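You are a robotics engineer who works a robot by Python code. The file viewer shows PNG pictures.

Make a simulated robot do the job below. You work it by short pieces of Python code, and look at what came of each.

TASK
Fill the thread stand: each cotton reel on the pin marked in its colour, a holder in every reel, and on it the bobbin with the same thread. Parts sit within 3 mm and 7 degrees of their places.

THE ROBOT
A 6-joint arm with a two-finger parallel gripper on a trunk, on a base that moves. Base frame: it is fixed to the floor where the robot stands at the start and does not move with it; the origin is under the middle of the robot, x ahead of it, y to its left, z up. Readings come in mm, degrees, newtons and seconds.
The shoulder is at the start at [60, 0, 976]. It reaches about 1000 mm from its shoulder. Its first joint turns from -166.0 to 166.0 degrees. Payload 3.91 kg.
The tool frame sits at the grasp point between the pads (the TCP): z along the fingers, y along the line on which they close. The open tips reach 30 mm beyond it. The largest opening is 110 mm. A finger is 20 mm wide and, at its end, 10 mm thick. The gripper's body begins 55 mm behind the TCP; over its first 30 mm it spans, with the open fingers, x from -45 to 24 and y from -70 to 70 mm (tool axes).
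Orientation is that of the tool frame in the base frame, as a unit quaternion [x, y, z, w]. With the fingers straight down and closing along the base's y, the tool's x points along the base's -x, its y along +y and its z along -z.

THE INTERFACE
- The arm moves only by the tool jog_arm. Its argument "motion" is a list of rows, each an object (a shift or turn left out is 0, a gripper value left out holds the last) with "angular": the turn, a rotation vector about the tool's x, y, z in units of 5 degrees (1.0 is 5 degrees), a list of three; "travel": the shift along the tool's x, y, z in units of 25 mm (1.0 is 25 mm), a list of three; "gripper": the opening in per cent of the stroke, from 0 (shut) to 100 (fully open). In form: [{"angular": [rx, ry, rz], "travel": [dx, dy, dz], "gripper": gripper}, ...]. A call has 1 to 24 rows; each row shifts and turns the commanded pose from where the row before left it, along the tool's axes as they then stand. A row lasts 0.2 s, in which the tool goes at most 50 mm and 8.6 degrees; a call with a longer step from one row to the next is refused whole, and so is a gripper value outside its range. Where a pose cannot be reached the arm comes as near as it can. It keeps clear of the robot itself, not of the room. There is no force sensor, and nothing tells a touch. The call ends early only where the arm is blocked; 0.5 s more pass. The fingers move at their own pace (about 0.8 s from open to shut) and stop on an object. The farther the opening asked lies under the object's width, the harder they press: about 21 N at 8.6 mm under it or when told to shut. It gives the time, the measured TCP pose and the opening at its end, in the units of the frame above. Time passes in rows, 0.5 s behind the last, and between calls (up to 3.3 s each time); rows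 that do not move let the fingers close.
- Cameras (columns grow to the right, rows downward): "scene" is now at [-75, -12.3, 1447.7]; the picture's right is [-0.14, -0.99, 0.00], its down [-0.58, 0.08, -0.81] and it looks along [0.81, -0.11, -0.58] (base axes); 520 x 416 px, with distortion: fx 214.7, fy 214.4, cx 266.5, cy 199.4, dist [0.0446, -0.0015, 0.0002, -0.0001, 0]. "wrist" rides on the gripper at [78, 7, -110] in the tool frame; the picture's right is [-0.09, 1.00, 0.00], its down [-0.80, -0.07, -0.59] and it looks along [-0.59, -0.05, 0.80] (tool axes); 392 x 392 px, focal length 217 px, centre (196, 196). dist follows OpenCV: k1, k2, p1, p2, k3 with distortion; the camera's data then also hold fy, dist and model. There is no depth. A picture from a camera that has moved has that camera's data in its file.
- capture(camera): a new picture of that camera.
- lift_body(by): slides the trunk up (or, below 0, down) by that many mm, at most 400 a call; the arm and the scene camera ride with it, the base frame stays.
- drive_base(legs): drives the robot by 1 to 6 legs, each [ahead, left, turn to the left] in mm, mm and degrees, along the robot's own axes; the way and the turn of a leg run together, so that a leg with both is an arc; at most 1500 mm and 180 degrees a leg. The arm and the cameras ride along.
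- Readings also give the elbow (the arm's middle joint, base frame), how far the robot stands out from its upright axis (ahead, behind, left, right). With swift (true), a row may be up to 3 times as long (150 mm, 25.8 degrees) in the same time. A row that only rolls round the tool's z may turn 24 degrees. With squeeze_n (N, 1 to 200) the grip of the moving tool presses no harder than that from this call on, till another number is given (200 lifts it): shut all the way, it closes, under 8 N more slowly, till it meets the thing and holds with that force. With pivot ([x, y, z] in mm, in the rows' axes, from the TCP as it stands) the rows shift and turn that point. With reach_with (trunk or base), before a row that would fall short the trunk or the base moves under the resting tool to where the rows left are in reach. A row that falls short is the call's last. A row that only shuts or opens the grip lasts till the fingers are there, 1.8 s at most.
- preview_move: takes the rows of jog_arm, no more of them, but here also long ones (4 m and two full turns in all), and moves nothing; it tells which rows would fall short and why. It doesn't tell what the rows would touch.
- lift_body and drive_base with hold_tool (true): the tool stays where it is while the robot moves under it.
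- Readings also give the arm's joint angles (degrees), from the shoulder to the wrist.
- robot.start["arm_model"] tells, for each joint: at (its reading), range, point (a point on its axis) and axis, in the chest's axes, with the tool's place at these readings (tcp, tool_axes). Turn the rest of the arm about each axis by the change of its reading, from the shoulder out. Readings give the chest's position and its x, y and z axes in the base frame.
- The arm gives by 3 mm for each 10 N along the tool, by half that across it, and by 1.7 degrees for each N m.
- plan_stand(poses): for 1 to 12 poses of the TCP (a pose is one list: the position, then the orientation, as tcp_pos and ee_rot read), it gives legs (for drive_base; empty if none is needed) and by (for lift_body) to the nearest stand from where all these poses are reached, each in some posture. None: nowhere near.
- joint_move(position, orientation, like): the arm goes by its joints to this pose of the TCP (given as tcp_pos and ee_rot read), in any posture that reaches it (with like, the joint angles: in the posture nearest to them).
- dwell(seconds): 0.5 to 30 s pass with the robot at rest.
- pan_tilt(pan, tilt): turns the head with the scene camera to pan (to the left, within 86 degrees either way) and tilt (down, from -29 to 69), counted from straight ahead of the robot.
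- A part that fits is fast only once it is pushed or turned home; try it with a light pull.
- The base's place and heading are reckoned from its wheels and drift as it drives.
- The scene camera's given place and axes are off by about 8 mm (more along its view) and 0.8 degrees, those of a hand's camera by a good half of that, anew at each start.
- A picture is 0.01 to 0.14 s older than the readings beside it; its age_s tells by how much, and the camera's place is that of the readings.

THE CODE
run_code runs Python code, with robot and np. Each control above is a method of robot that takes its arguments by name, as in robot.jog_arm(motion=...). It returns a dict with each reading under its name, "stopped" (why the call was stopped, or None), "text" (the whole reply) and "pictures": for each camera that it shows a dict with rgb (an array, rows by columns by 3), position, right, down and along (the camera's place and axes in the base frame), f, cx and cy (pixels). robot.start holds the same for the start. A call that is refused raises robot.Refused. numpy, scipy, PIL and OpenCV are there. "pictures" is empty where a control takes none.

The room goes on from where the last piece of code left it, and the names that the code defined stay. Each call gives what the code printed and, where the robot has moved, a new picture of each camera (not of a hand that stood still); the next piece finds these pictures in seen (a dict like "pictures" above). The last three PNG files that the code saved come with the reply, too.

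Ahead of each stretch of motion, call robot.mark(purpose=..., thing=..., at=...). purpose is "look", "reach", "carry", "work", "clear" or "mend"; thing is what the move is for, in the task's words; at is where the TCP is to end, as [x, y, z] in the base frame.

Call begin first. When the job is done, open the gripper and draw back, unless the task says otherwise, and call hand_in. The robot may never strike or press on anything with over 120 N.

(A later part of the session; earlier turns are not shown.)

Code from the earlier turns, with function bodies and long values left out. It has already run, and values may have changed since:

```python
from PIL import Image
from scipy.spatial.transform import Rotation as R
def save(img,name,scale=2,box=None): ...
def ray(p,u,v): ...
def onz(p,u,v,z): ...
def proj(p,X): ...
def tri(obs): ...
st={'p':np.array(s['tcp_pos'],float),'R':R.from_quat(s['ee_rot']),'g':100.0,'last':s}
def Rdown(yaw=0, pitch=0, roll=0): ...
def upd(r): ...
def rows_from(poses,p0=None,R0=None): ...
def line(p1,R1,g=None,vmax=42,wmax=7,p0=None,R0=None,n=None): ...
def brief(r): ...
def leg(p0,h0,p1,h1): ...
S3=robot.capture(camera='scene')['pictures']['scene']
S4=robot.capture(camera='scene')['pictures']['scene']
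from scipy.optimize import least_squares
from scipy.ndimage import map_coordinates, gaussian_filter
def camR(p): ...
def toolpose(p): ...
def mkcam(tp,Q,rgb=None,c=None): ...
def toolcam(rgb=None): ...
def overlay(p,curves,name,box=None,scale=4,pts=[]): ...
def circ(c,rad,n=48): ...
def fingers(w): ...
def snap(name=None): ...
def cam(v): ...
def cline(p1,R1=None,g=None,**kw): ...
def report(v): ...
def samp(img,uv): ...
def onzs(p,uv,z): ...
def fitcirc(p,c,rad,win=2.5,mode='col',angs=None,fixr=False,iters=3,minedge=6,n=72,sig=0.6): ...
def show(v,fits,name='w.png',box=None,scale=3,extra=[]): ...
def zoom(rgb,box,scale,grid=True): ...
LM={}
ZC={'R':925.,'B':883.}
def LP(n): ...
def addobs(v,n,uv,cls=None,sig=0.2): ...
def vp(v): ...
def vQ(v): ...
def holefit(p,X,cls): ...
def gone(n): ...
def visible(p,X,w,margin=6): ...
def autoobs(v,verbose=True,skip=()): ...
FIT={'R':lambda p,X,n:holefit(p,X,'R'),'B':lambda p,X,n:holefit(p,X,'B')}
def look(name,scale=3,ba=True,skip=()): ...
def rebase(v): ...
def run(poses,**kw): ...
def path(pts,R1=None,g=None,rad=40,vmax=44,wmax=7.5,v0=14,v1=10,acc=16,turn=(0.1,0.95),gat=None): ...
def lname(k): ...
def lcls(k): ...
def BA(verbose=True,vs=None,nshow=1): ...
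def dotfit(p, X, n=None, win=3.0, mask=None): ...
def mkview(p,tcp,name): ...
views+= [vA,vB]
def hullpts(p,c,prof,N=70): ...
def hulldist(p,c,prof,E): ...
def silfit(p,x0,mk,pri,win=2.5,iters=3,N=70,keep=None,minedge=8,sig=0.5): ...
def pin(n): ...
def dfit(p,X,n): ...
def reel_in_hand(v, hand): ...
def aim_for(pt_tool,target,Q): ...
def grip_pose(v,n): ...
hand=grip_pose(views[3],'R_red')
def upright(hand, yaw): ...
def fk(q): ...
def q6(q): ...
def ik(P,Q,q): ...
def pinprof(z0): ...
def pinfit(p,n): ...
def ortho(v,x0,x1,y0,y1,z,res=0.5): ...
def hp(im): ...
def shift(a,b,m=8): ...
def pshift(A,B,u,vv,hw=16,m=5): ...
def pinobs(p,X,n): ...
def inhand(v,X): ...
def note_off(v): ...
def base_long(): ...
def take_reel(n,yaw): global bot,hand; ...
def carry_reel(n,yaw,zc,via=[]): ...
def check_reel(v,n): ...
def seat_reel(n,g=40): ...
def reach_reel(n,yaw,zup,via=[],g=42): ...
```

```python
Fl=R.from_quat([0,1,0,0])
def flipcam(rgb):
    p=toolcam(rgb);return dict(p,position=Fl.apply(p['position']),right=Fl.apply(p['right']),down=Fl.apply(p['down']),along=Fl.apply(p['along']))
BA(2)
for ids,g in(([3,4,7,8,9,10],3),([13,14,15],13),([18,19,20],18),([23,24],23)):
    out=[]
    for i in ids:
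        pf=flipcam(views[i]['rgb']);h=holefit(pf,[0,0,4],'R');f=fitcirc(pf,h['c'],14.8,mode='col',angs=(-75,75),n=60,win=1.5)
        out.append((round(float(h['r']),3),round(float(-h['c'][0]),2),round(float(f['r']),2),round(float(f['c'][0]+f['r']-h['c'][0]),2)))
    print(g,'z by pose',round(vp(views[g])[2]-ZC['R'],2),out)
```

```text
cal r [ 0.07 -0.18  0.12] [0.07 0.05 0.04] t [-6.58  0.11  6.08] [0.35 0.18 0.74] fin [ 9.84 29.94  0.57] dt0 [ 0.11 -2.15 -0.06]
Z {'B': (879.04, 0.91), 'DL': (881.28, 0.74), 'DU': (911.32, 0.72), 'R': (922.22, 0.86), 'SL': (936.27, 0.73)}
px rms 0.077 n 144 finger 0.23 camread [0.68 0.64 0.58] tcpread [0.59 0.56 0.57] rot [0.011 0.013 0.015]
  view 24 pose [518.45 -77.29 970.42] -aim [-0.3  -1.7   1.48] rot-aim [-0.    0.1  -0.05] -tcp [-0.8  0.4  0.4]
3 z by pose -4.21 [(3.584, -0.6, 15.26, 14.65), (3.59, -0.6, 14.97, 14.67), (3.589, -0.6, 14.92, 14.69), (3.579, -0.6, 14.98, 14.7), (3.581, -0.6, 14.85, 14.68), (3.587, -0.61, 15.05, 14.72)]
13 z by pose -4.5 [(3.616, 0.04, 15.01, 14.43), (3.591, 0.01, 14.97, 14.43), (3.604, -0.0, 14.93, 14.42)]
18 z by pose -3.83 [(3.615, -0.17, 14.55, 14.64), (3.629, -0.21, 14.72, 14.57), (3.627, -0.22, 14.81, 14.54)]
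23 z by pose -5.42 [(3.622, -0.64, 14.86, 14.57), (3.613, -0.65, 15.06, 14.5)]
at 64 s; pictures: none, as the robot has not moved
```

```python
hand['top']=np.array([-0.05,0.1,-4.8]);bot=hand['top']+55*hand['axis']
v=seat_reel('pink')
v=reach_reel('green',75,1005)
```

```text
t 66.3 tcp [519.3, -74.9, 931.8] -aim [0.6 1.1 0.1] [ 0.04 -0.04  0.09] -cum [ 3.1 -1.5  1.9] [-0.    0.04 -0.04] w 29.2 stop None
  no fit D_pink [198. 183.]
view 25 obs ['D_orange', 'D_blue', 'D_yellow', 'P_orange', 'S_blue']
  view 25 pose [519.41 -74.95 931.39] -aim [ 0.71  1.07 -0.29] rot-aim [ 0.01  0.03 -0.07] -tcp [ 0.1 -0.1 -0.4]
bottom - pin [ 0.68  1.08 -0.09] slip [-0.02 -0.04  0.  ]
t 67.0 tcp [519.4, -74.4, 931.7] -aim [-0.   0.6  0.3] [ 0.03 -0.07  0.16] -cum [ 3.2 -1.   1.8] [-0.    0.04 -0.04] w 43.9 stop None
  no fit D_pink [198. 183.]
  no fit P_orange [122.  16.]
view 26 obs ['D_orange', 'D_blue', 'D_yellow', 'S_blue']
  view 26 pose [519.58 -74.54 931.32] -aim [ 0.17  0.41 -0.06] rot-aim [-0.09 -0.02  0.04] -tcp [ 0.2 -0.1 -0.4]
top - pin [ 0.63  0.59 55.08] 3.58
t 71.4 tcp [1036.1, -113.6, 968.1] -aim [-1.2  4.5 -0.1] [-0.07  0.09  0.05] -cum [1.5 2.2 0.7] [-0.12  0.08 -0.02] w 45.9 stop None
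view 27 obs ['R_green', 'B_green', 'B_pink', 'B_yellow']
  view 27 pose [1036.47 -114.59  967.75] -aim [-0.8   3.47 -0.47] rot-aim [-0.1   0.1   0.08] -tcp [ 0.4 -1.  -0.3]
reel in tool frame [ 2.15 -1.55 45.8 ] seen
at 71 s; pictures: scene, wrist, z.png, w.png
```

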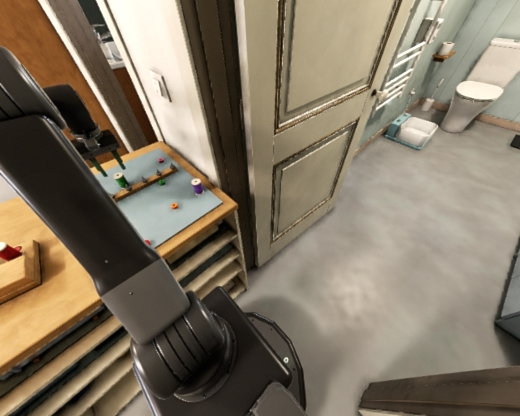

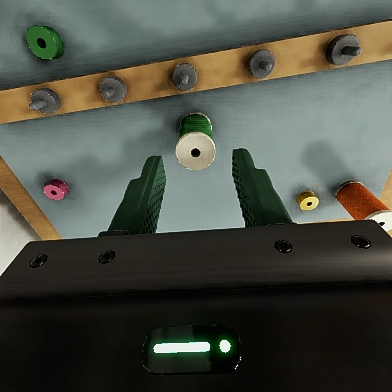

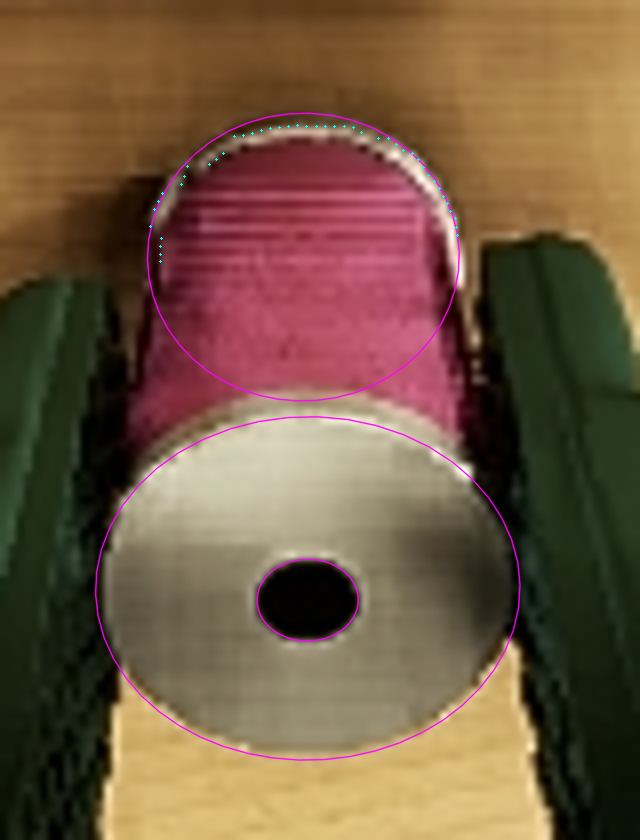

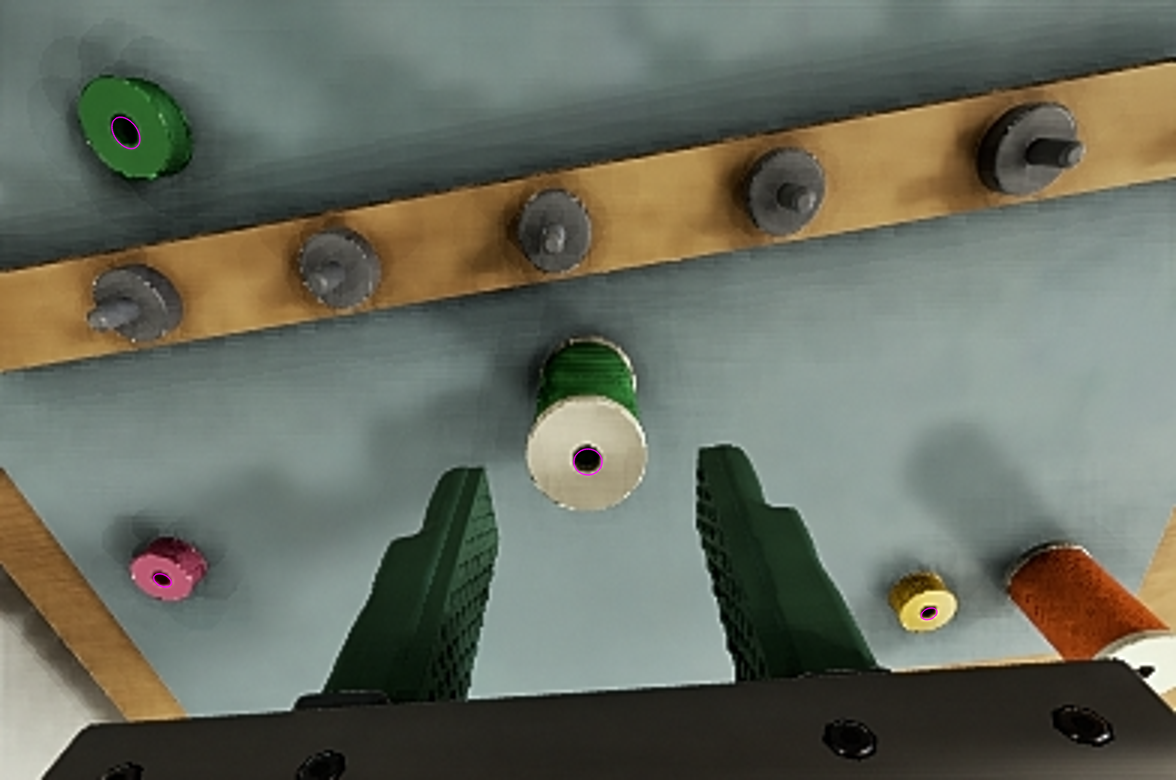

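```python
v27=views[27];p=cam(v27)
uvs=[(345,49.3),(262.3,64.3),(185,77.7),(112,90),(44.5,102)]
print(tri([(cam(views[1]),194,225.3),(p,345,49.3)]),tri([(cam(views[2]),44.5,225.5),(p,345,49.3)]))
print('tips',tri([(cam(views[2]),36.5,235.5),(p,359,51.3)]))
HP=np.array([onz(p,*u,889) for u in uvs]);print(HP.round(1),np.linalg.norm(np.diff(HP,axis=0),axis=1))
d=(HP[-1]-HP[0])/4;H0=[HP[0]+(k-1)*d for k in range(7)]
def silpts(p,c,prof,win,N=70,keep=None,sig=0.5,minedge=8):
    img=gaussian_filter(p['rgb'].astype(float),(sig,sig,0))
    uv,nn=hullpts(p,c,prof,N);ss=np.arange(-win,win+1e-6,0.1);pp=uv[:,None]+ss[None,:,None]*nn[:,None]
    g=np.linalg.norm(samp(img,pp+0.4*nn[:,None])-samp(img,pp-0.4*nn[:,None]),axis=2)
    k=g.argmax(1);ok=(k>0)&(k<len(ss)-1)&(g.max(1)>minedge)&(uv.min(1)>2)&(uv.max(1)<390)&(uv[:,1]<239-uv[:,0]*0.055)
    if keep is not None: ok&=keep(uv)
    return (uv+ss[k][:,None]*nn)[ok]
use=[(0,k) for k in range(1,7)]+[(1,0),(1,1),(2,1),(4,0),(7,0),(14,0)]+[(27,k) for k in range(1,6)]
x=np.r_[881.,889.,9.,np.ravel([h[:2] for h in H0])]
for it in range(4):
    pr=lambda x:[(x[0],x[2]),(x[1],x[2])]
    EE=[(cam(views[i]),k,silpts(cam(views[i]),x[3+2*k:5+2*k],pr(x),2.5 if it<2 else 1.2)) for i,k in use]
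    f=lambda d:np.concatenate([hulldist(p_,(x+d)[3+2*k:5+2*k],pr(x+d),E) for p_,k,E in EE])
    o=least_squares(f,0*x,loss='cauchy',f_scale=0.3,max_nfev=15);x=x+o.x;print(x[:3].round(2),np.median(np.abs(o.fun)).round(2))
print(x[3:].reshape(-1,2).round(1));HX=x.copy()
tiles=[]
for (i,k),(p_,_,E) in list(zip(use,EE))[5:]:
    c=x[3+2*k:5+2*k];u=np.clip(proj(p_,[*c,x[1]+3])[0].astype(int),22,370)
    tiles.append(overlay(p_,[circ([*c,x[0]],x[2]),circ([*c,x[1]],x[2]),circ([*c,x[1]+16],2.5),circ([*c,x[1]+20],1.5)],None,(u[0]-22,u[1]-22,u[0]+22,u[1]+22),8))
Image.fromarray(np.vstack([np.hstack(tiles[i:i+4]) for i in(0,4,8)])).save('z.png')
```

```text
(array([ 918.64439628, -140.93511801,  890.45352382]), [array([0.3, 0.2]), array([-0.5, -0.4])]) (array([ 952.18704299, -162.34526887,  919.19538709]), [array([ 8.2, 18.6]), array([-35.4, -16.3])])
tips (array([ 952.93365699, -162.16697434,  933.42190056]), [array([ 7.8, 19.6]), array([-39.1, -17.6])])
[[ 917.6 -140.2  889. ]
 [ 973.4 -151.2  889. ]
 [1029.  -162.5  889. ]
 [1084.9 -174.1  889. ]
 [1140.  -185.2  889. ]] [56.86376339 56.81954796 57.06178242 56.23703676]
[883.47 892.09   8.83] 0.33
[883.2  892.1    8.76] 0.37
[883.44 892.04   8.81] 0.24
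[883.48 892.     8.82] 0.21
[[ 860.6 -130.4]
 [ 919.3 -140.2]
 [ 974.3 -151.5]
 [1029.1 -162.8]
 [1084.1 -174.3]
 [1138.8 -185.1]
 [1194.  -197.4]]
at 71 s; pictures: z.png
```

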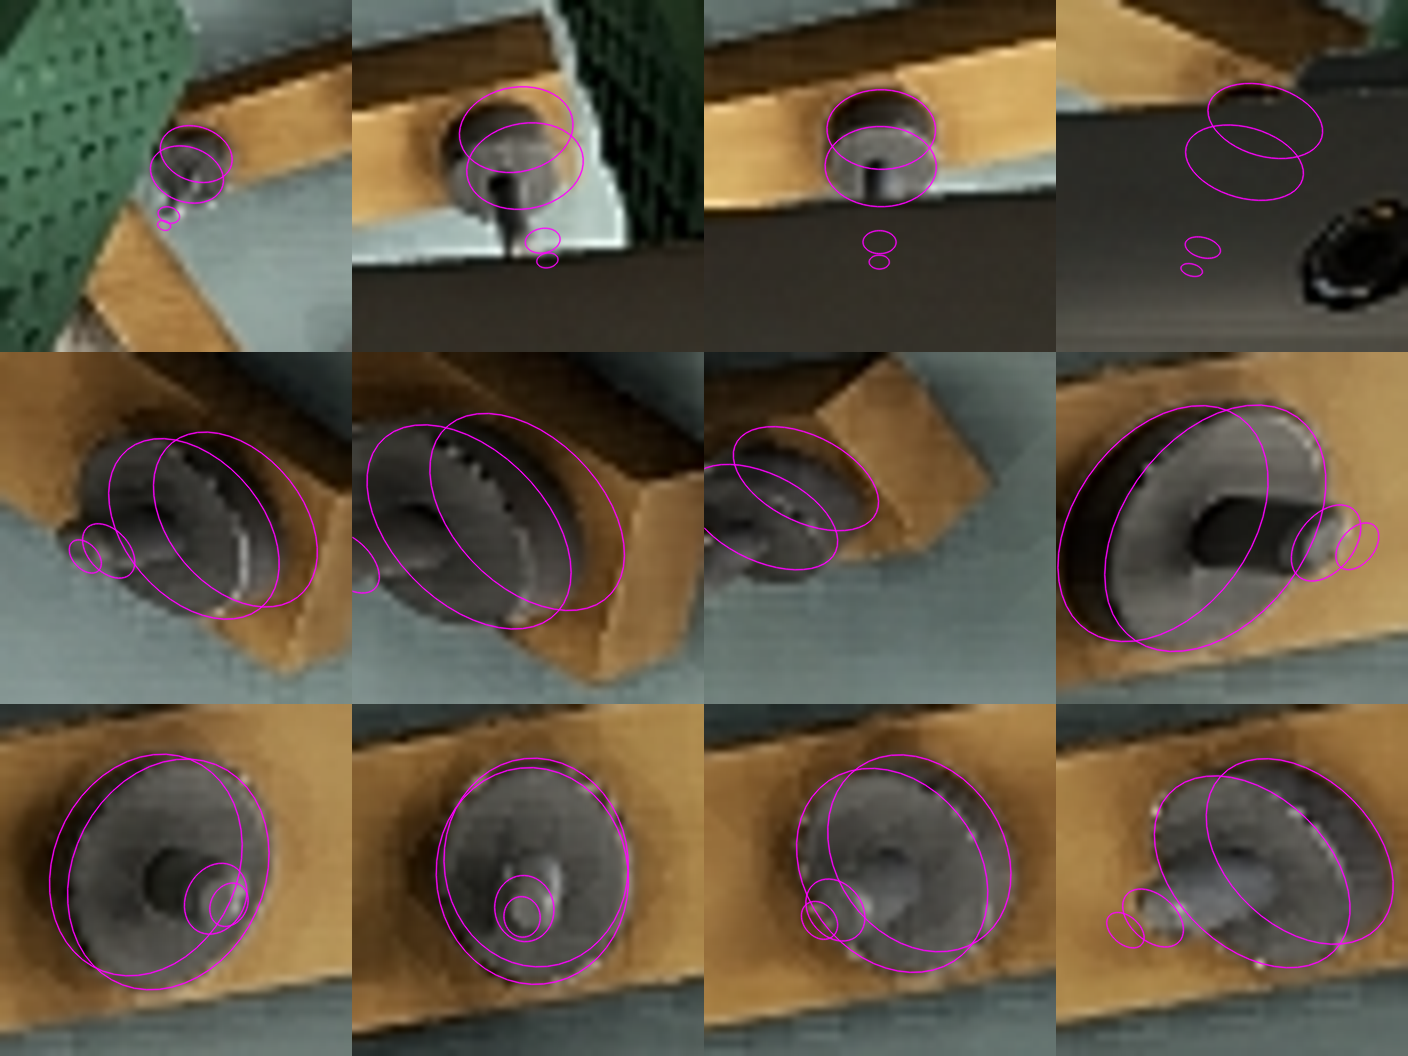

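```python
x=HX.copy();x[3:5]=[864.4,-128.8]
use=[(0,k) for k in range(1,7)]+[(1,0),(1,1),(2,0),(4,0),(7,0),(14,0)]+[(27,k) for k in range(1,6)]
for it in range(3):
    EE=[(cam(views[i]),k,silpts(cam(views[i]),x[3+2*k:5+2*k],pr(x),2.0 if it<1 else 1.2)) for i,k in use]
    f=lambda d:np.concatenate([hulldist(p_,(x+d)[3+2*k:5+2*k],pr(x+d),E) for p_,k,E in EE])
    o=least_squares(f,0*x,loss='cauchy',f_scale=0.3,max_nfev=15);x=x+o.x;print(x[:3].round(2),np.median(np.abs(o.fun)).round(2))
print(x[3:].reshape(-1,2).round(1));HX=x.copy()
ZC['H']=x[1];HR=x[2];HC=x[1]-x[0]
def collarfit(p,X,n=None,keep=None,win=2.2):
    f=silfit(p,[X[0],X[1]],lambda x:[(X[2]-HC,HR),(X[2],HR)],[5,5],win=win,iters=3,keep=keep or (lambda uv:uv[:,1]<239-uv[:,0]*0.055))
    if f is None or f['frac']<0.55: return None
    c=np.r_[f['x'][:2],X[2]];return dict(c=c,r=HR,uv=proj(p,c)[0],sig=0.3,frac=f['frac'])
FIT['H']=collarfit
for k in range(7): LM['H_%d'%k]=dict(xy=x[3+2*k:5+2*k].copy(),cls='H')
for vv in views:
    if vv.get('loose'): continue
    p=cam(vv)
    for k in range(7):
        X=LP('H_%d'%k)
        if visible(p,X,0):
            f=collarfit(p,X)
            if f and np.linalg.norm(f['uv']-proj(p,X)[0])<1.5: vv['obs']['H_%d'%k]=(f['uv'],0.3);print(vv['id'],k,round(f['frac'],2),end='; ')
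BA(2)
take_reel('green',75)
v=carry_reel('green',75,1030)
```

```text
[883.17 892.11   8.71] 0.25
[883.34 892.08   8.76] 0.21
[883.4  892.09   8.78] 0.2
[[ 864.2 -129. ]
 [ 919.3 -140.2]
 [ 974.3 -151.5]
 [1029.1 -162.8]
 [1084.1 -174.3]
 [1138.8 -185.1]
 [1194.  -197.4]]
0 0 0.63; 0 1 0.81; 0 2 0.91; 0 3 0.69; 0 4 0.71; 0 5 0.91; 0 6 0.77; 1 0 0.79; 2 2 0.9; 4 0 0.69; 7 0 0.63; 8 0 0.63; 17 0 0.69; 17 1 0.71; 27 1 0.77; 27 2 0.66; 27 5 0.76; cal r [ 0.02 -0.2   0.11] [0.06 0.05 0.04] t [-6.48  0.17  6.15] [0.33 0.16 0.73] fin [ 9.84 29.94  0.57] dt0 [ 0.15 -2.08 -0.08]
Z {'B': (878.64, 0.85), 'DL': (881.42, 0.73), 'DU': (911.38, 0.71), 'H': (892.06, 0.83), 'R': (921.97, 0.82), 'SL': (936.39, 0.72)}
px rms 0.076 n 175 finger 0.23 camread [0.69 0.68 0.59] tcpread [0.57 0.57 0.56] rot [0.011 0.015 0.02 ]
  view 27 pose [1036.49 -114.59  967.69] -aim [-0.78  3.47 -0.52] rot-aim [-0.1   0.1   0.08] -tcp [ 0.4 -1.  -0.4]
t 73.4 tcp [1038.6, -117.8, 919.6] -aim [ 1.3 -0.6  1.6] [ 0.12 -0.34  0.05] -cum [3.1 0.5 2. ] [-0.04 -0.25  0.05] w 29.1 stop None
view 28 obs ['B_pink', 'H_2', 'H_3', 'H_4', 'H_5']
  view 28 pose [1038.69 -117.6   919.56] -aim [ 1.34 -0.42  1.59] rot-aim [ 0.11 -0.24  0.1 ] -tcp [ 0.1  0.2 -0. ]
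in hand by picture [ 0.63 -0.05 -2.55] by old place [ 0.22  1.36 -2.56]
t 77.5 tcp [655.2, -209.2, 999.9] -aim [-0.5  0.2 -1.9] [-0.05 -0.3   0.05] -cum [ 2.2 -0.6 -0.8] [-0.11 -0.3   0.  ] w 29.1 stop None
  no fit D_red [170. 205.]
  no fit D_green [197. 162.]
  no fit D_blue [277. 205.]
  no fit D_yellow [223. 205.]
  no fit S_red [162. 216.]
  no fit S_yellow [230. 216.]
  no fit H_0 [ 76. 232.]
view 29 obs ['B_blue', 'D_purple', 'D_orange', 'D_pink', 'P_purple', 'P_orange', 'S_blue']
  view 29 pose [ 655.23 -209.41 1001.23] -aim [-0.43 -0.02 -0.62] rot-aim [-0.07 -0.17  0.05] -tcp [ 0.  -0.2  1.3]
bottom - pin [-0.27 -0.12 37.44] slip [-0.04  0.02  0.  ]
at 78 s; pictures: scene, wrist, w.png, z.png
```

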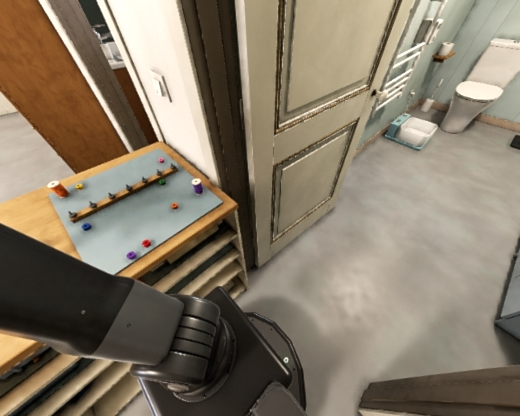

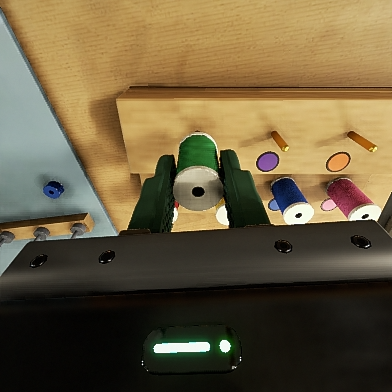

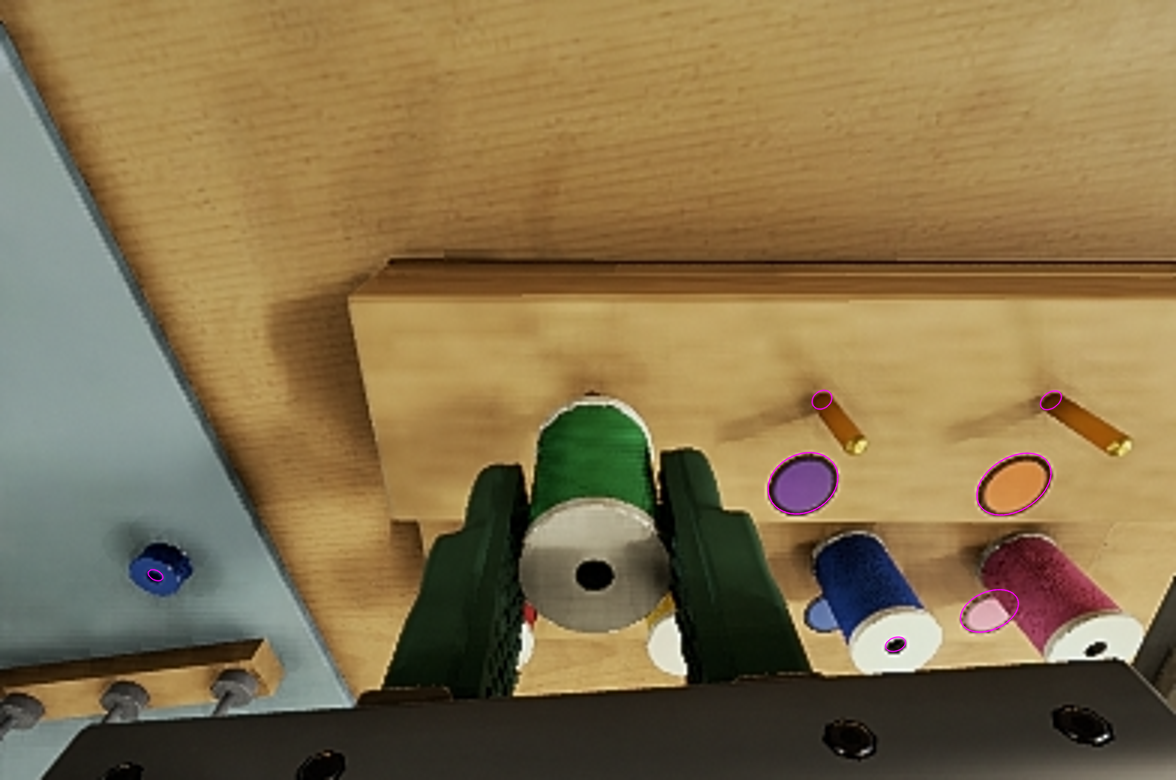

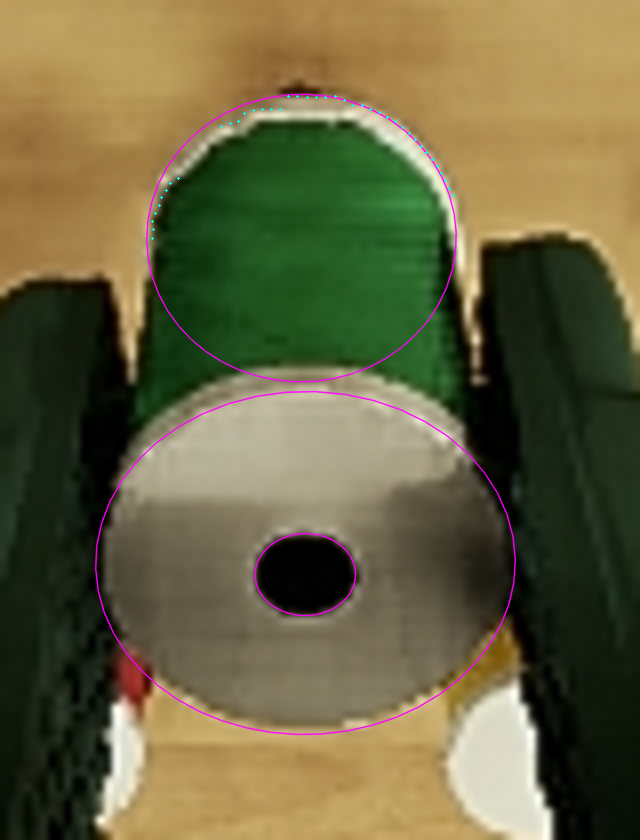

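```python
v=seat_reel('green')
print('switch',tri([(S3,258,49),(S4,158.5,83)]))
p=cam(views[0]);E=[onz(p,*u,864) for u in[(0,67),(58,143),(123,233)]];print(np.round(E,1))
p=cam(views[27]);print(onz(p,0,189,864),onz(p,37,240,864))
print('scene table far corners',[onz(S4,*u,864).round() for u in[(237.7,204),(160.5,141)]],[onz(S3,*u,864).round() for u in[(306,138),(237,101)]])
def vline(obs):
    A=[];b=[]
    for p,u,vv in obs:
        d=ray(p,u,vv);n=np.array([-d[1],d[0]]);n/=np.linalg.norm(n);A.append(n);b.append(n@p['position'][:2])
    return np.linalg.lstsq(np.array(A),np.array(b),rcond=None)[0]
print('frame edge right',vline([(S3,298,60),(S4,205,110)]),'left',vline([(S3,229,50),(S4,135,85)]))
Image.fromarray(np.hstack([zoom(S3['rgb'],(200,0,340,160),5,False),zoom(S4['rgb'],(100,50,260,210),5,False)])).save('z.png')
print(LP('R_purple'),LP('H_6'),LP('B_pink'))
```

```text
t 79.6 tcp [656.9, -208.4, 964.5] -aim [1.4 0.9 0.5] [ 0.23  0.17 -0.17] -cum [ 3.7 -0.   1.1] [ 0.09  0.   -0.16] w 29.1 stop None
  no fit D_red [168. 222.]
  no fit D_green [199. 180.]
  no fit D_yellow [227. 222.]
  no fit P_orange [379. 149.]
view 30 obs ['B_blue', 'D_purple', 'D_orange', 'P_purple']
  view 30 pose [ 656.51 -208.73  964.75] -aim [1.01 0.56 0.77] rot-aim [ 0.28  0.2  -0.04] -tcp [-0.4 -0.3  0.3]
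bottom - pin [0.83 0.82 0.96] slip [-0.05  0.02  0.  ]
t 80.4 tcp [657.0, -208.2, 964.7] -aim [ 0.5  0.5 -0.1] [-0.07 -0.19 -0.13] -cum [3.8 0.2 1.3] [ 0.07 -0.16 -0.16] w 44.3 stop None
  no fit D_red [168. 222.]
  no fit D_green [199. 180.]
  no fit D_yellow [227. 222.]
  no fit P_orange [379. 148.]
view 31 obs ['B_blue', 'D_purple', 'D_orange', 'P_purple']
  view 31 pose [ 656.58 -208.41  964.9 ] -aim [0.07 0.32 0.15] rot-aim [-0.06 -0.05 -0.01] -tcp [-0.4 -0.2  0.2]
top - pin [ 0.49  0.95 54.05] 3.59
switch (array([1298.39450482, -156.04020465, 1139.144254  ]), [array([-0.4, -1.3]), array([0.9, 1.7])])
[[1204.3 -460.2  864. ]
 [1229.6 -337.9  864. ]
 [1286.4 -104.5  864. ]]
[1275.67918487 -127.96813559  864.        ] [1300.38909799  -45.01147719  864.        ]
scene table far corners [array([1194., -528.,  864.]), array([1307.,    3.,  864.])] [array([1167., -525.,  864.]), array([1282.,   -6.,  864.])]
frame edge right [1256.93945093 -395.68081628] left [1334.02450091   60.7497426 ]
[1162.00523139 -365.39289988  922.17356233] [1193.80643596 -197.47312074  892.10933219] [1206.00364282 -107.85192435  878.90844119]
at 80 s; pictures: scene, wrist, w.png, z.png
```

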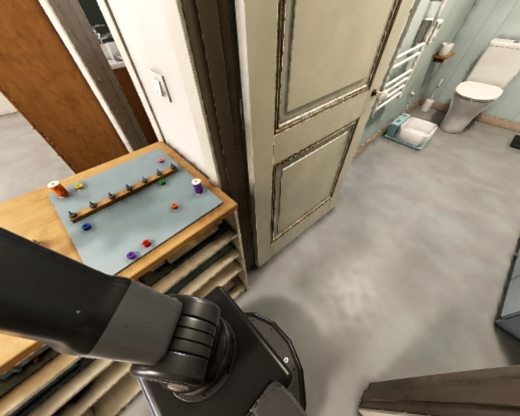

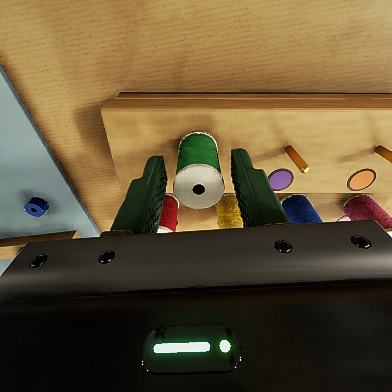

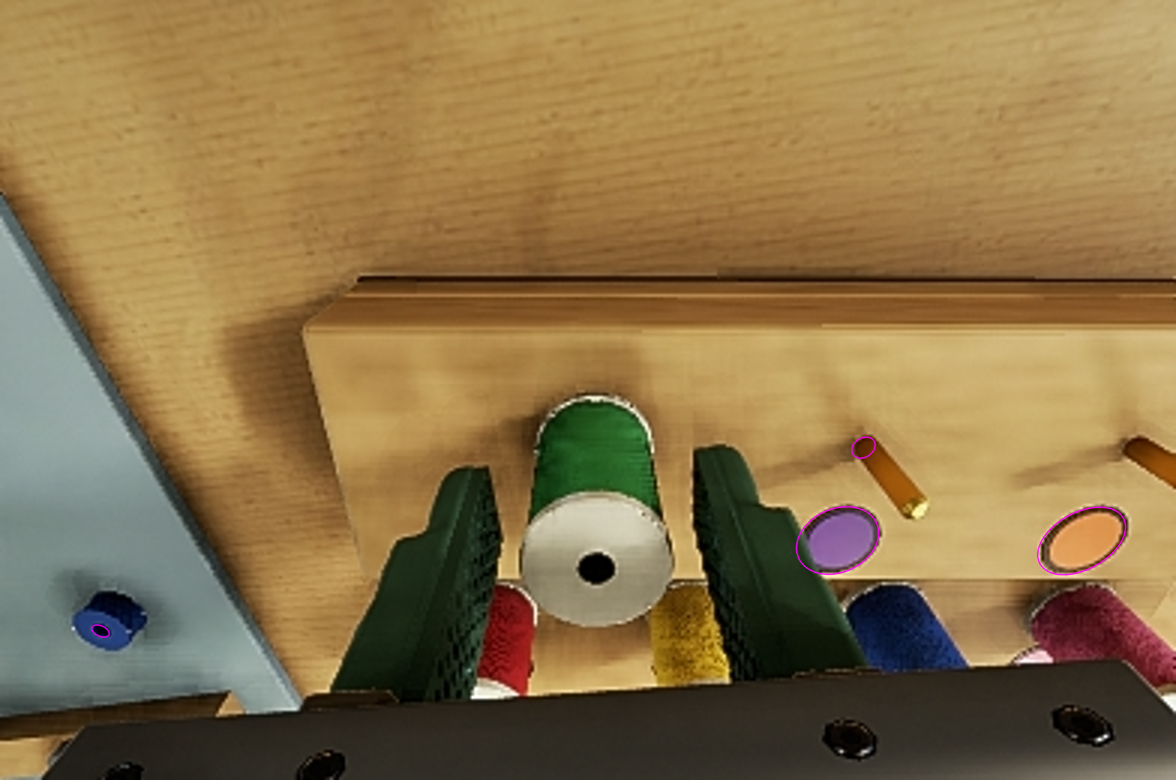

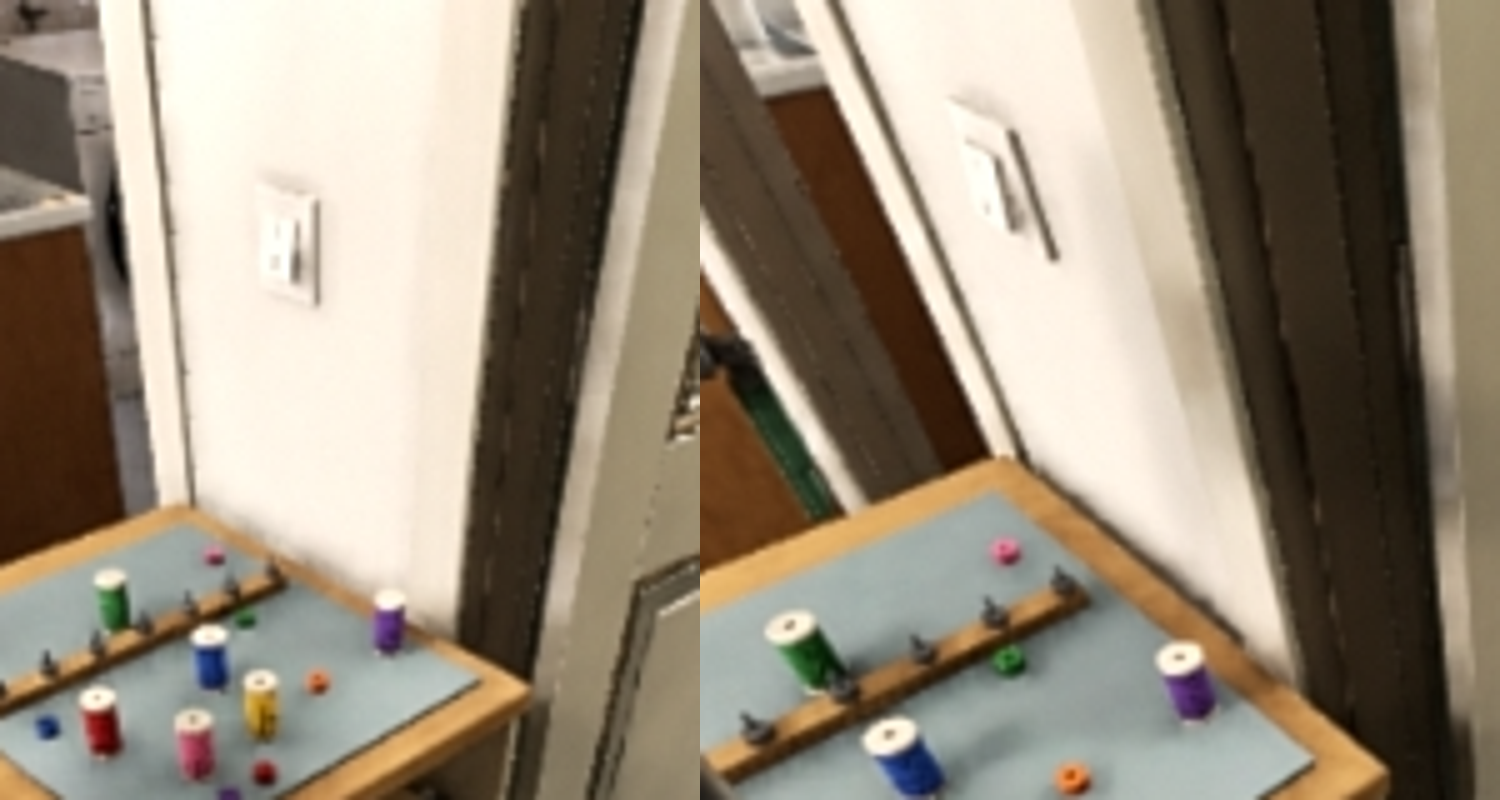

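```python
def partcam(rgb,hand):
    F=upright(hand,0);return mkcam(np.zeros(3),F,rgb),F
def reel_in_hand(v,hand):
    pf,F=partcam(v['rgb'],hand);T=F.apply(hand['top']);h=holefit(pf,T,'R')
    overlay(pf,[circ(h['c'],h['r']),circ(h['c'],15),circ(h['c']-[0,0,55],15)],'z.png',(160,115,240,225),6)
    return F.inv().apply(h['c']),None,h['r']
def reach_reel(n,Q,zup,via=[],g=42,turn=(0.2,0.95)):
    X=LP('R_'+n);base_long();c=st['cp']
    robot.mark(purpose='reach',thing=n+' cotton reel',at=[X[0],X[1],X[2]-4])
    P=path([[c[0],c[1],zup]]+via+[[X[0],X[1],X[2]+48]],Q,g,rad=[28]+[60]*len(via),turn=turn,gat=40)
    t=robot.preview_move(motion=rows_from(P,st['cp'],st['cR']))['text'];assert 'every row is in reach' in t,t
    run(P)
    v=look('pre '+n)
    print('reel - tcp',(LP('R_'+n)-vp(v)).round(2),'seen' if 'R_'+n in v['obs'] else 'NOT SEEN')
    return v
def take_reel(n,Q):
    global hand,bot
    v=views[-1];assert 'R_'+n in v['obs'];rebase(v);note_off(v);X=LP('R_'+n)
    P=path([[X[0],X[1],X[2]-4]],Q,None,vmax=22,v1=8);P.append((P[-1][0],P[-1][1],0))
    run(P);gone('R_'+n)
    v=look('grip '+n);hand=grip_pose(v,'R_'+n);hand['axis'][1]=0;bot=hand['top']+55*hand['axis']
    assert 27.5<v['w']<30.5,v['w']
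QP=Rdown(0,10)
print(QP.apply([0,0,1]))
v=reach_reel('purple',QP,1030,turn=(0.15,0.8))
```

```text
[ 0.17364818  0.         -0.98480775]
t 85.2 tcp [1161.5, -363.7, 968.6] -aim [-0.5  1.7 -1.6] [0.19 0.24 0.48] -cum [ 2.1  0.2 -0.2] [0.16 0.24 0.42] w 46.4 stop None
view 32 obs ['R_purple', 'H_6']
  view 32 pose [1161.38 -364.41  969.  ] -aim [-0.63  0.98 -1.17] rot-aim [0.13 0.22 0.41] -tcp [-0.1 -0.7  0.4]
reel - tcp [  0.6   -0.9  -46.95] seen
at 85 s; pictures: scene, wrist, w.png
```

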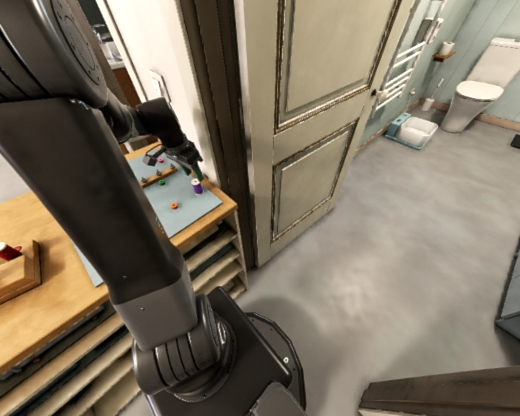

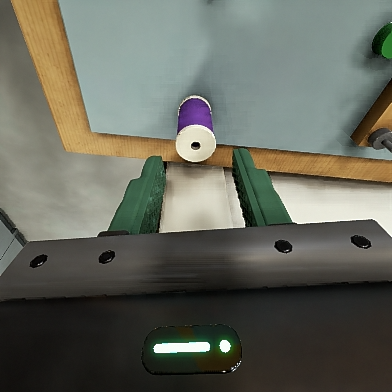

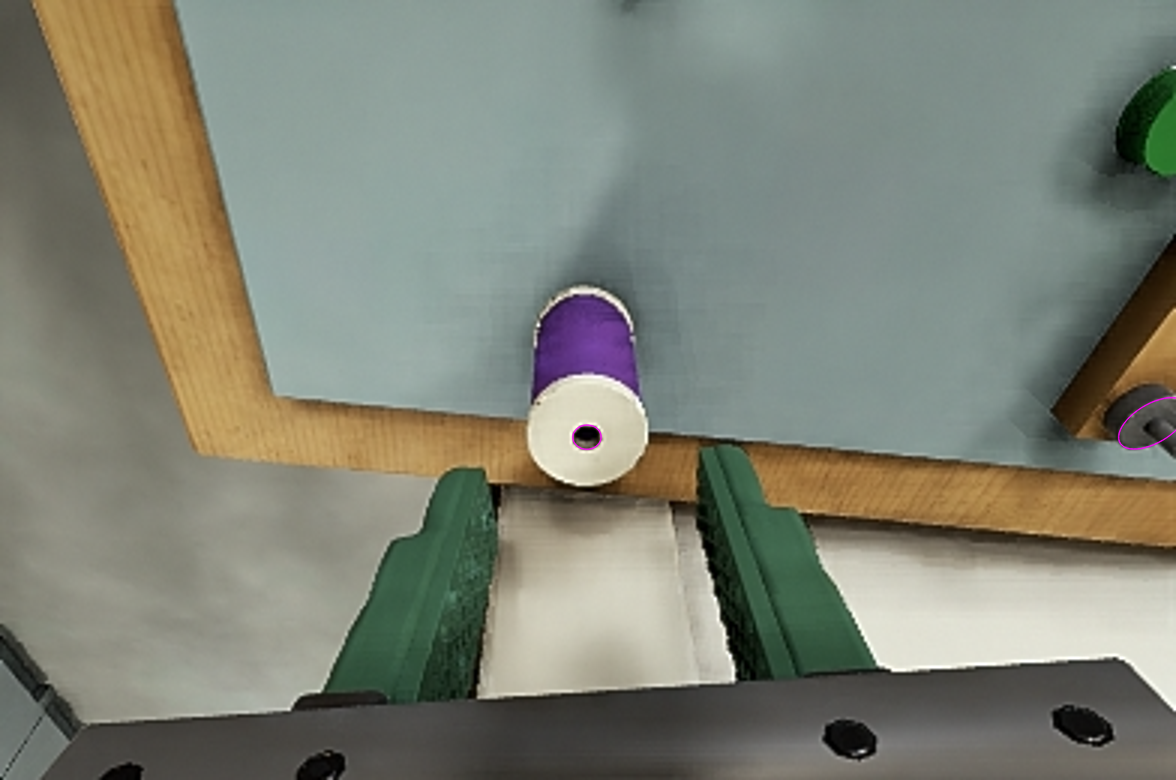

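```python
def carry_reel(n,yaw,zc,via=[],turn=(0.15,0.85)):
    base_long();Q=upright(hand,yaw);T=aim_for(bot,pin(n)+[0,0,33+5],Q)
    robot.mark(purpose='carry',thing=n+' cotton reel',at=list(T-[0,0,38]))
    c=st['cp'];zc2=max(zc,T[2]+30)
    P=path([[c[0],c[1],zc]]+via+[[T[0],T[1],zc2],T],Q,0,rad=[55]+[60]*len(via)+[36],v1=6,turn=turn)
    t=robot.preview_move(motion=rows_from(P,st['cp'],st['cR']))['text'];assert 'every row is in reach' in t,t
    run(P)
    v=look('at pin '+n,skip=['P_'+n]);return check_reel(v,n)
take_reel('purple',QP)
print(hand)
v=carry_reel('purple',75,1038,turn=(0.28,0.88))
```

```text
t 87.2 tcp [1162.4, -363.1, 918.2] -aim [0.4 2.2 0.1] [-0.22 -0.33 -0.13] -cum [2.2 1.8 0.3] [-0.12 -0.11  0.21] w 29.2 stop None
view 33 obs []
in hand by picture [-0.57 -0.01 -3.98] by old place [-0.27 -1.06 -4.03]
{'top': array([-0.57382465, -0.00781977, -3.97931318]), 'axis': array([0.1775808 , 0.        , 0.98410163]), 'uv': array([198.44243223, 195.02341705])}
t 91.8 tcp [587.5, -184.6, 1000.6] -aim [-2.5  0.8  0.3] [ 0.11 -0.15  0.06] -cum [-0.1 -0.   1.3] [ 0.06 -0.14  0.12] w 29.2 stop None
  no fit D_red [114. 184.]
  no fit D_purple [194. 146.]
  no fit D_pink [274. 183.]
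  no fit D_blue [221. 183.]
  no fit D_yellow [167. 184.]
  no fit S_yellow [160. 200.]
  no fit S_blue [228. 199.]
view 34 obs ['D_green', 'D_orange', 'S_red', 'P_orange', 'S_pink', 'H_0', 'S_green']
  view 34 pose [ 589.15 -184.65  999.78] -aim [-0.83  0.79 -0.51] rot-aim [ 0.   -0.15  0.23] -tcp [ 1.7 -0.  -0.8]
bottom - pin [-0.64  0.77 37.49] slip [ 0.1  -0.01 -0.02]
at 92 s; pictures: scene, wrist, w.png, z.png
```

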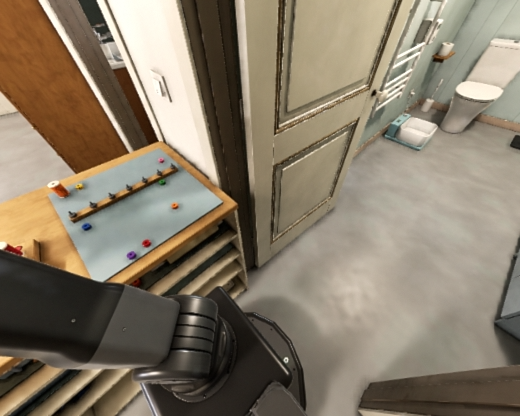

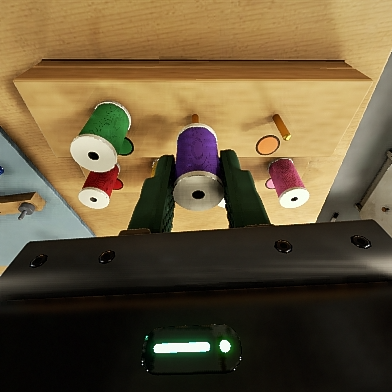

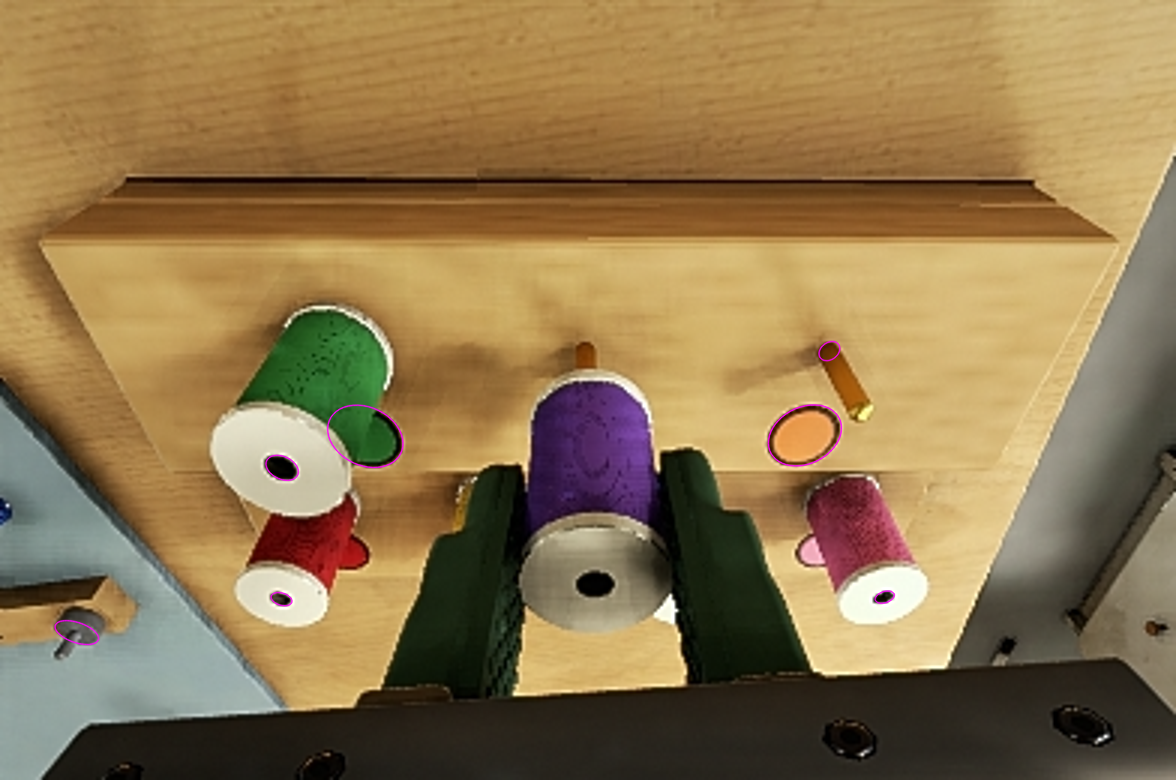

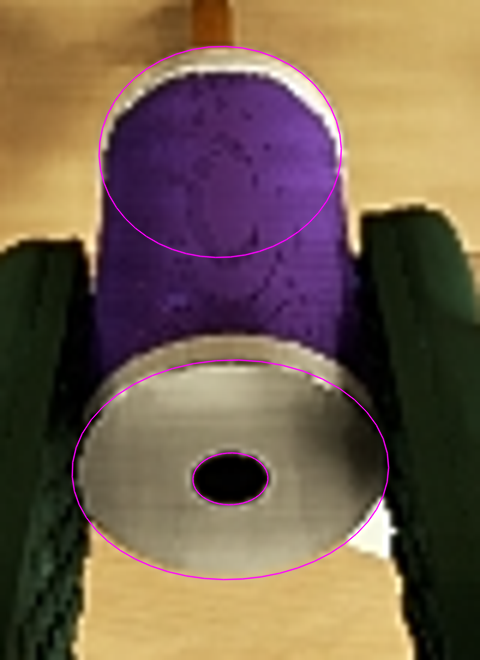

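```python
v=seat_reel('purple')
X=onz(cam(views[27]),382.3,224,ZC['R']);print(X)
LM['R_orange']=dict(xy=X[:2],cls='R')
v=reach_reel('orange',Rdown(75),1030)
```

```text
t 94.1 tcp [590.0, -184.7, 963.6] -aim [0.2 0.7 1.1] [ 0.11 -0.01 -0.17] -cum [1.9 0.6 1.6] [ 0.06 -0.14  0.12] w 29.2 stop None
  no fit D_red [107. 204.]
  no fit D_green [112. 170.]
  no fit D_purple [196. 170.]
  no fit D_pink [282. 203.]
  no fit D_blue [224. 204.]
  no fit D_yellow [166. 204.]
view 35 obs ['D_orange', 'S_red', 'P_orange', 'H_0', 'S_green']
  view 35 pose [ 589.18 -184.95  963.69] -aim [-0.61  0.47  1.2 ] rot-aim [ 0.11 -0.08 -0.04] -tcp [-0.8 -0.3  0.1]
bottom - pin [-0.54  0.56  1.4 ] slip [-0.   -0.03  0.  ]
t 95.2 tcp [591.6, -185.2, 964.0] -aim [ 2.4 -0.2  0.3] [ 0.    0.07 -0.12] -cum [3.5 0.1 2. ] [ 0.06 -0.14  0.12] w 44.1 stop None
  no fit D_red [109. 204.]
  no fit D_green [115. 170.]
  no fit D_purple [198. 169.]
  no fit D_pink [284. 203.]
  no fit D_blue [226. 203.]
  no fit D_yellow [167. 204.]
view 36 obs ['D_orange', 'S_red', 'P_orange', 'H_0', 'S_green']
  view 36 pose [ 590.87 -185.61  963.69] -aim [ 1.7  -0.65  0.01] rot-aim [-0.02 -0.05  0.01] -tcp [-0.7 -0.4 -0.3]
top - pin [-0.47 -0.07 55.26] 3.55
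[896.84398192  11.7717516  922.38562313]
t 98.9 tcp [899.1, 12.2, 971.4] -aim [2.3 0.4 1. ] [ 0.09  0.07 -0.27] -cum [4.1 1.4 2.1] [ 0.06  0.01 -0.11] w 46.5 stop None
view 37 obs ['B_yellow', 'R_orange']
  view 37 pose [898.51  12.18 970.96] -aim [1.67 0.41 0.57] rot-aim [ 0.16  0.1  -0.07] -tcp [-0.6 -0.  -0.4]
reel - tcp [ -0.08  -0.44 -48.56] seen
at 99 s; pictures: scene, wrist, z.png, w.png
```

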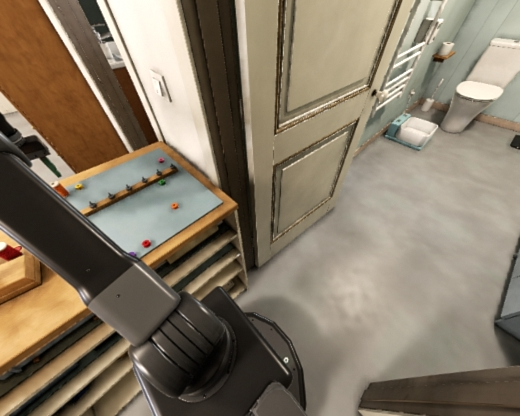

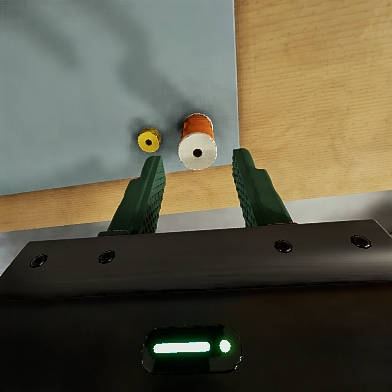

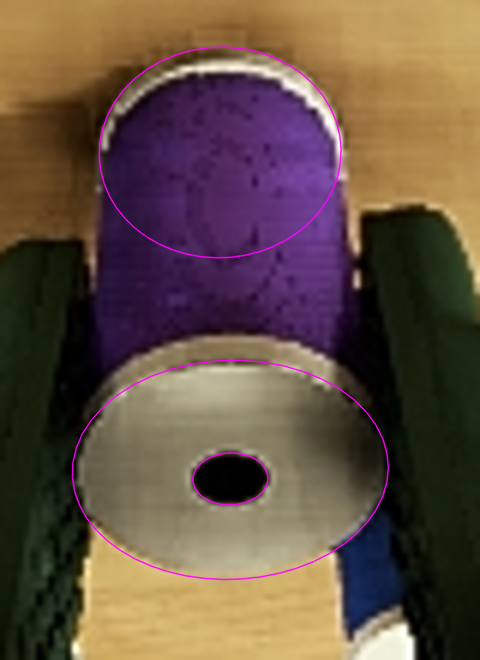

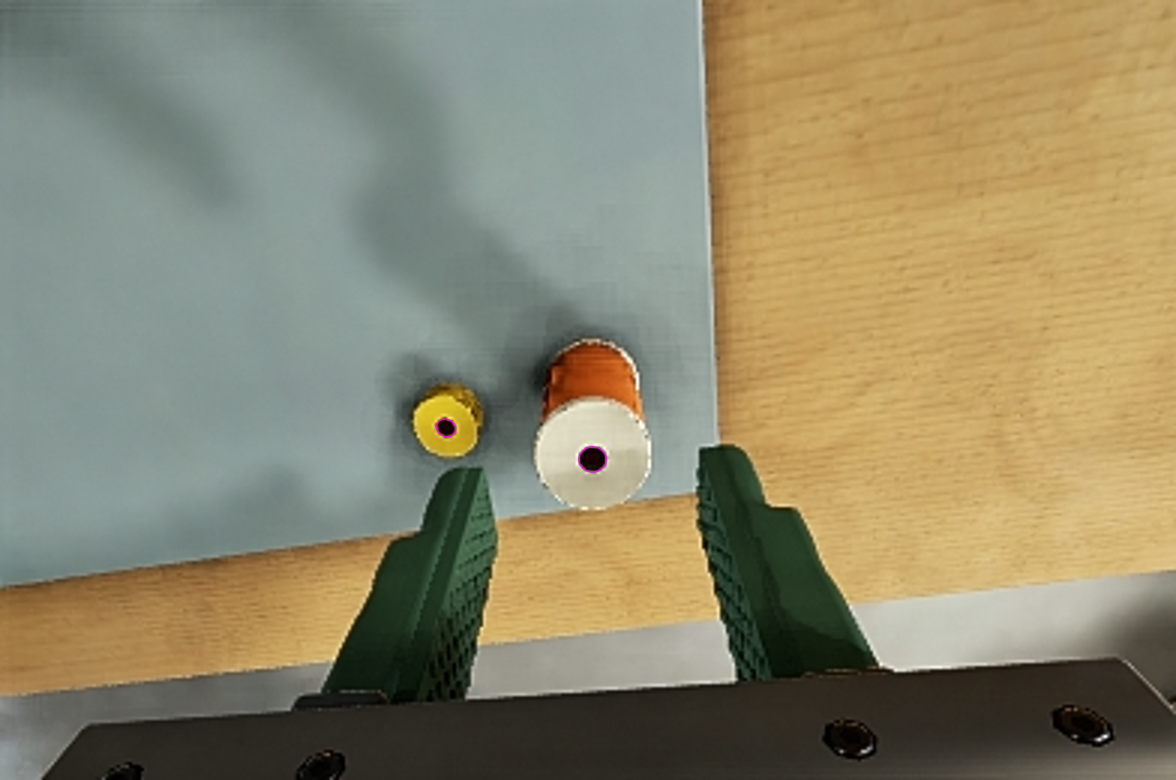

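```python
take_reel('orange',Rdown(75))
v=carry_reel('orange',75,1038)
```

```text
t 101.1 tcp [899.3, 9.6, 919.2] -aim [ 0.9 -2.1  0.8] [ 0.07 -0.09 -0.27] -cum [ 4.3 -0.6  2.4] [ 0.2  -0.04 -0.19] w 29.6 stop None
view 38 obs ['B_yellow']
  view 38 pose [899.68   9.77 919.33] -aim [ 1.25 -1.97  0.93] rot-aim [ 0.08 -0.09 -0.03] -tcp [0.4 0.2 0.1]
in hand by picture [-1.39  0.02 -3.06] by old place [-1.57  1.66 -3.07]
t 105.4 tcp [524.1, -161.7, 1000.5] -aim [ 0.1  0.9 -1. ] [-0.01  0.1  -0.27] -cum [ 3.3 -0.3 -0.4] [ 0.03  0.05 -0.11] w 29.6 stop None
  no fit D_orange [198. 164.]
  no fit D_pink [224. 206.]
  no fit D_blue [171. 206.]
  no fit S_blue [164. 217.]
  no fit S_pink [231. 218.]
view 39 obs ['D_red', 'D_green', 'D_purple', 'D_yellow', 'S_red', 'S_yellow', 'S_purple']
  view 39 pose [ 524.3  -162.01 1000.66] -aim [ 0.3   0.58 -0.88] rot-aim [-0.11 -0.01 -0.09] -tcp [ 0.2 -0.3  0.2]
bottom - pin [ 0.32  0.48 37.11] slip [-0.01 -0.02  0.  ]
at 105 s; pictures: scene, wrist, w.png, z.png
```

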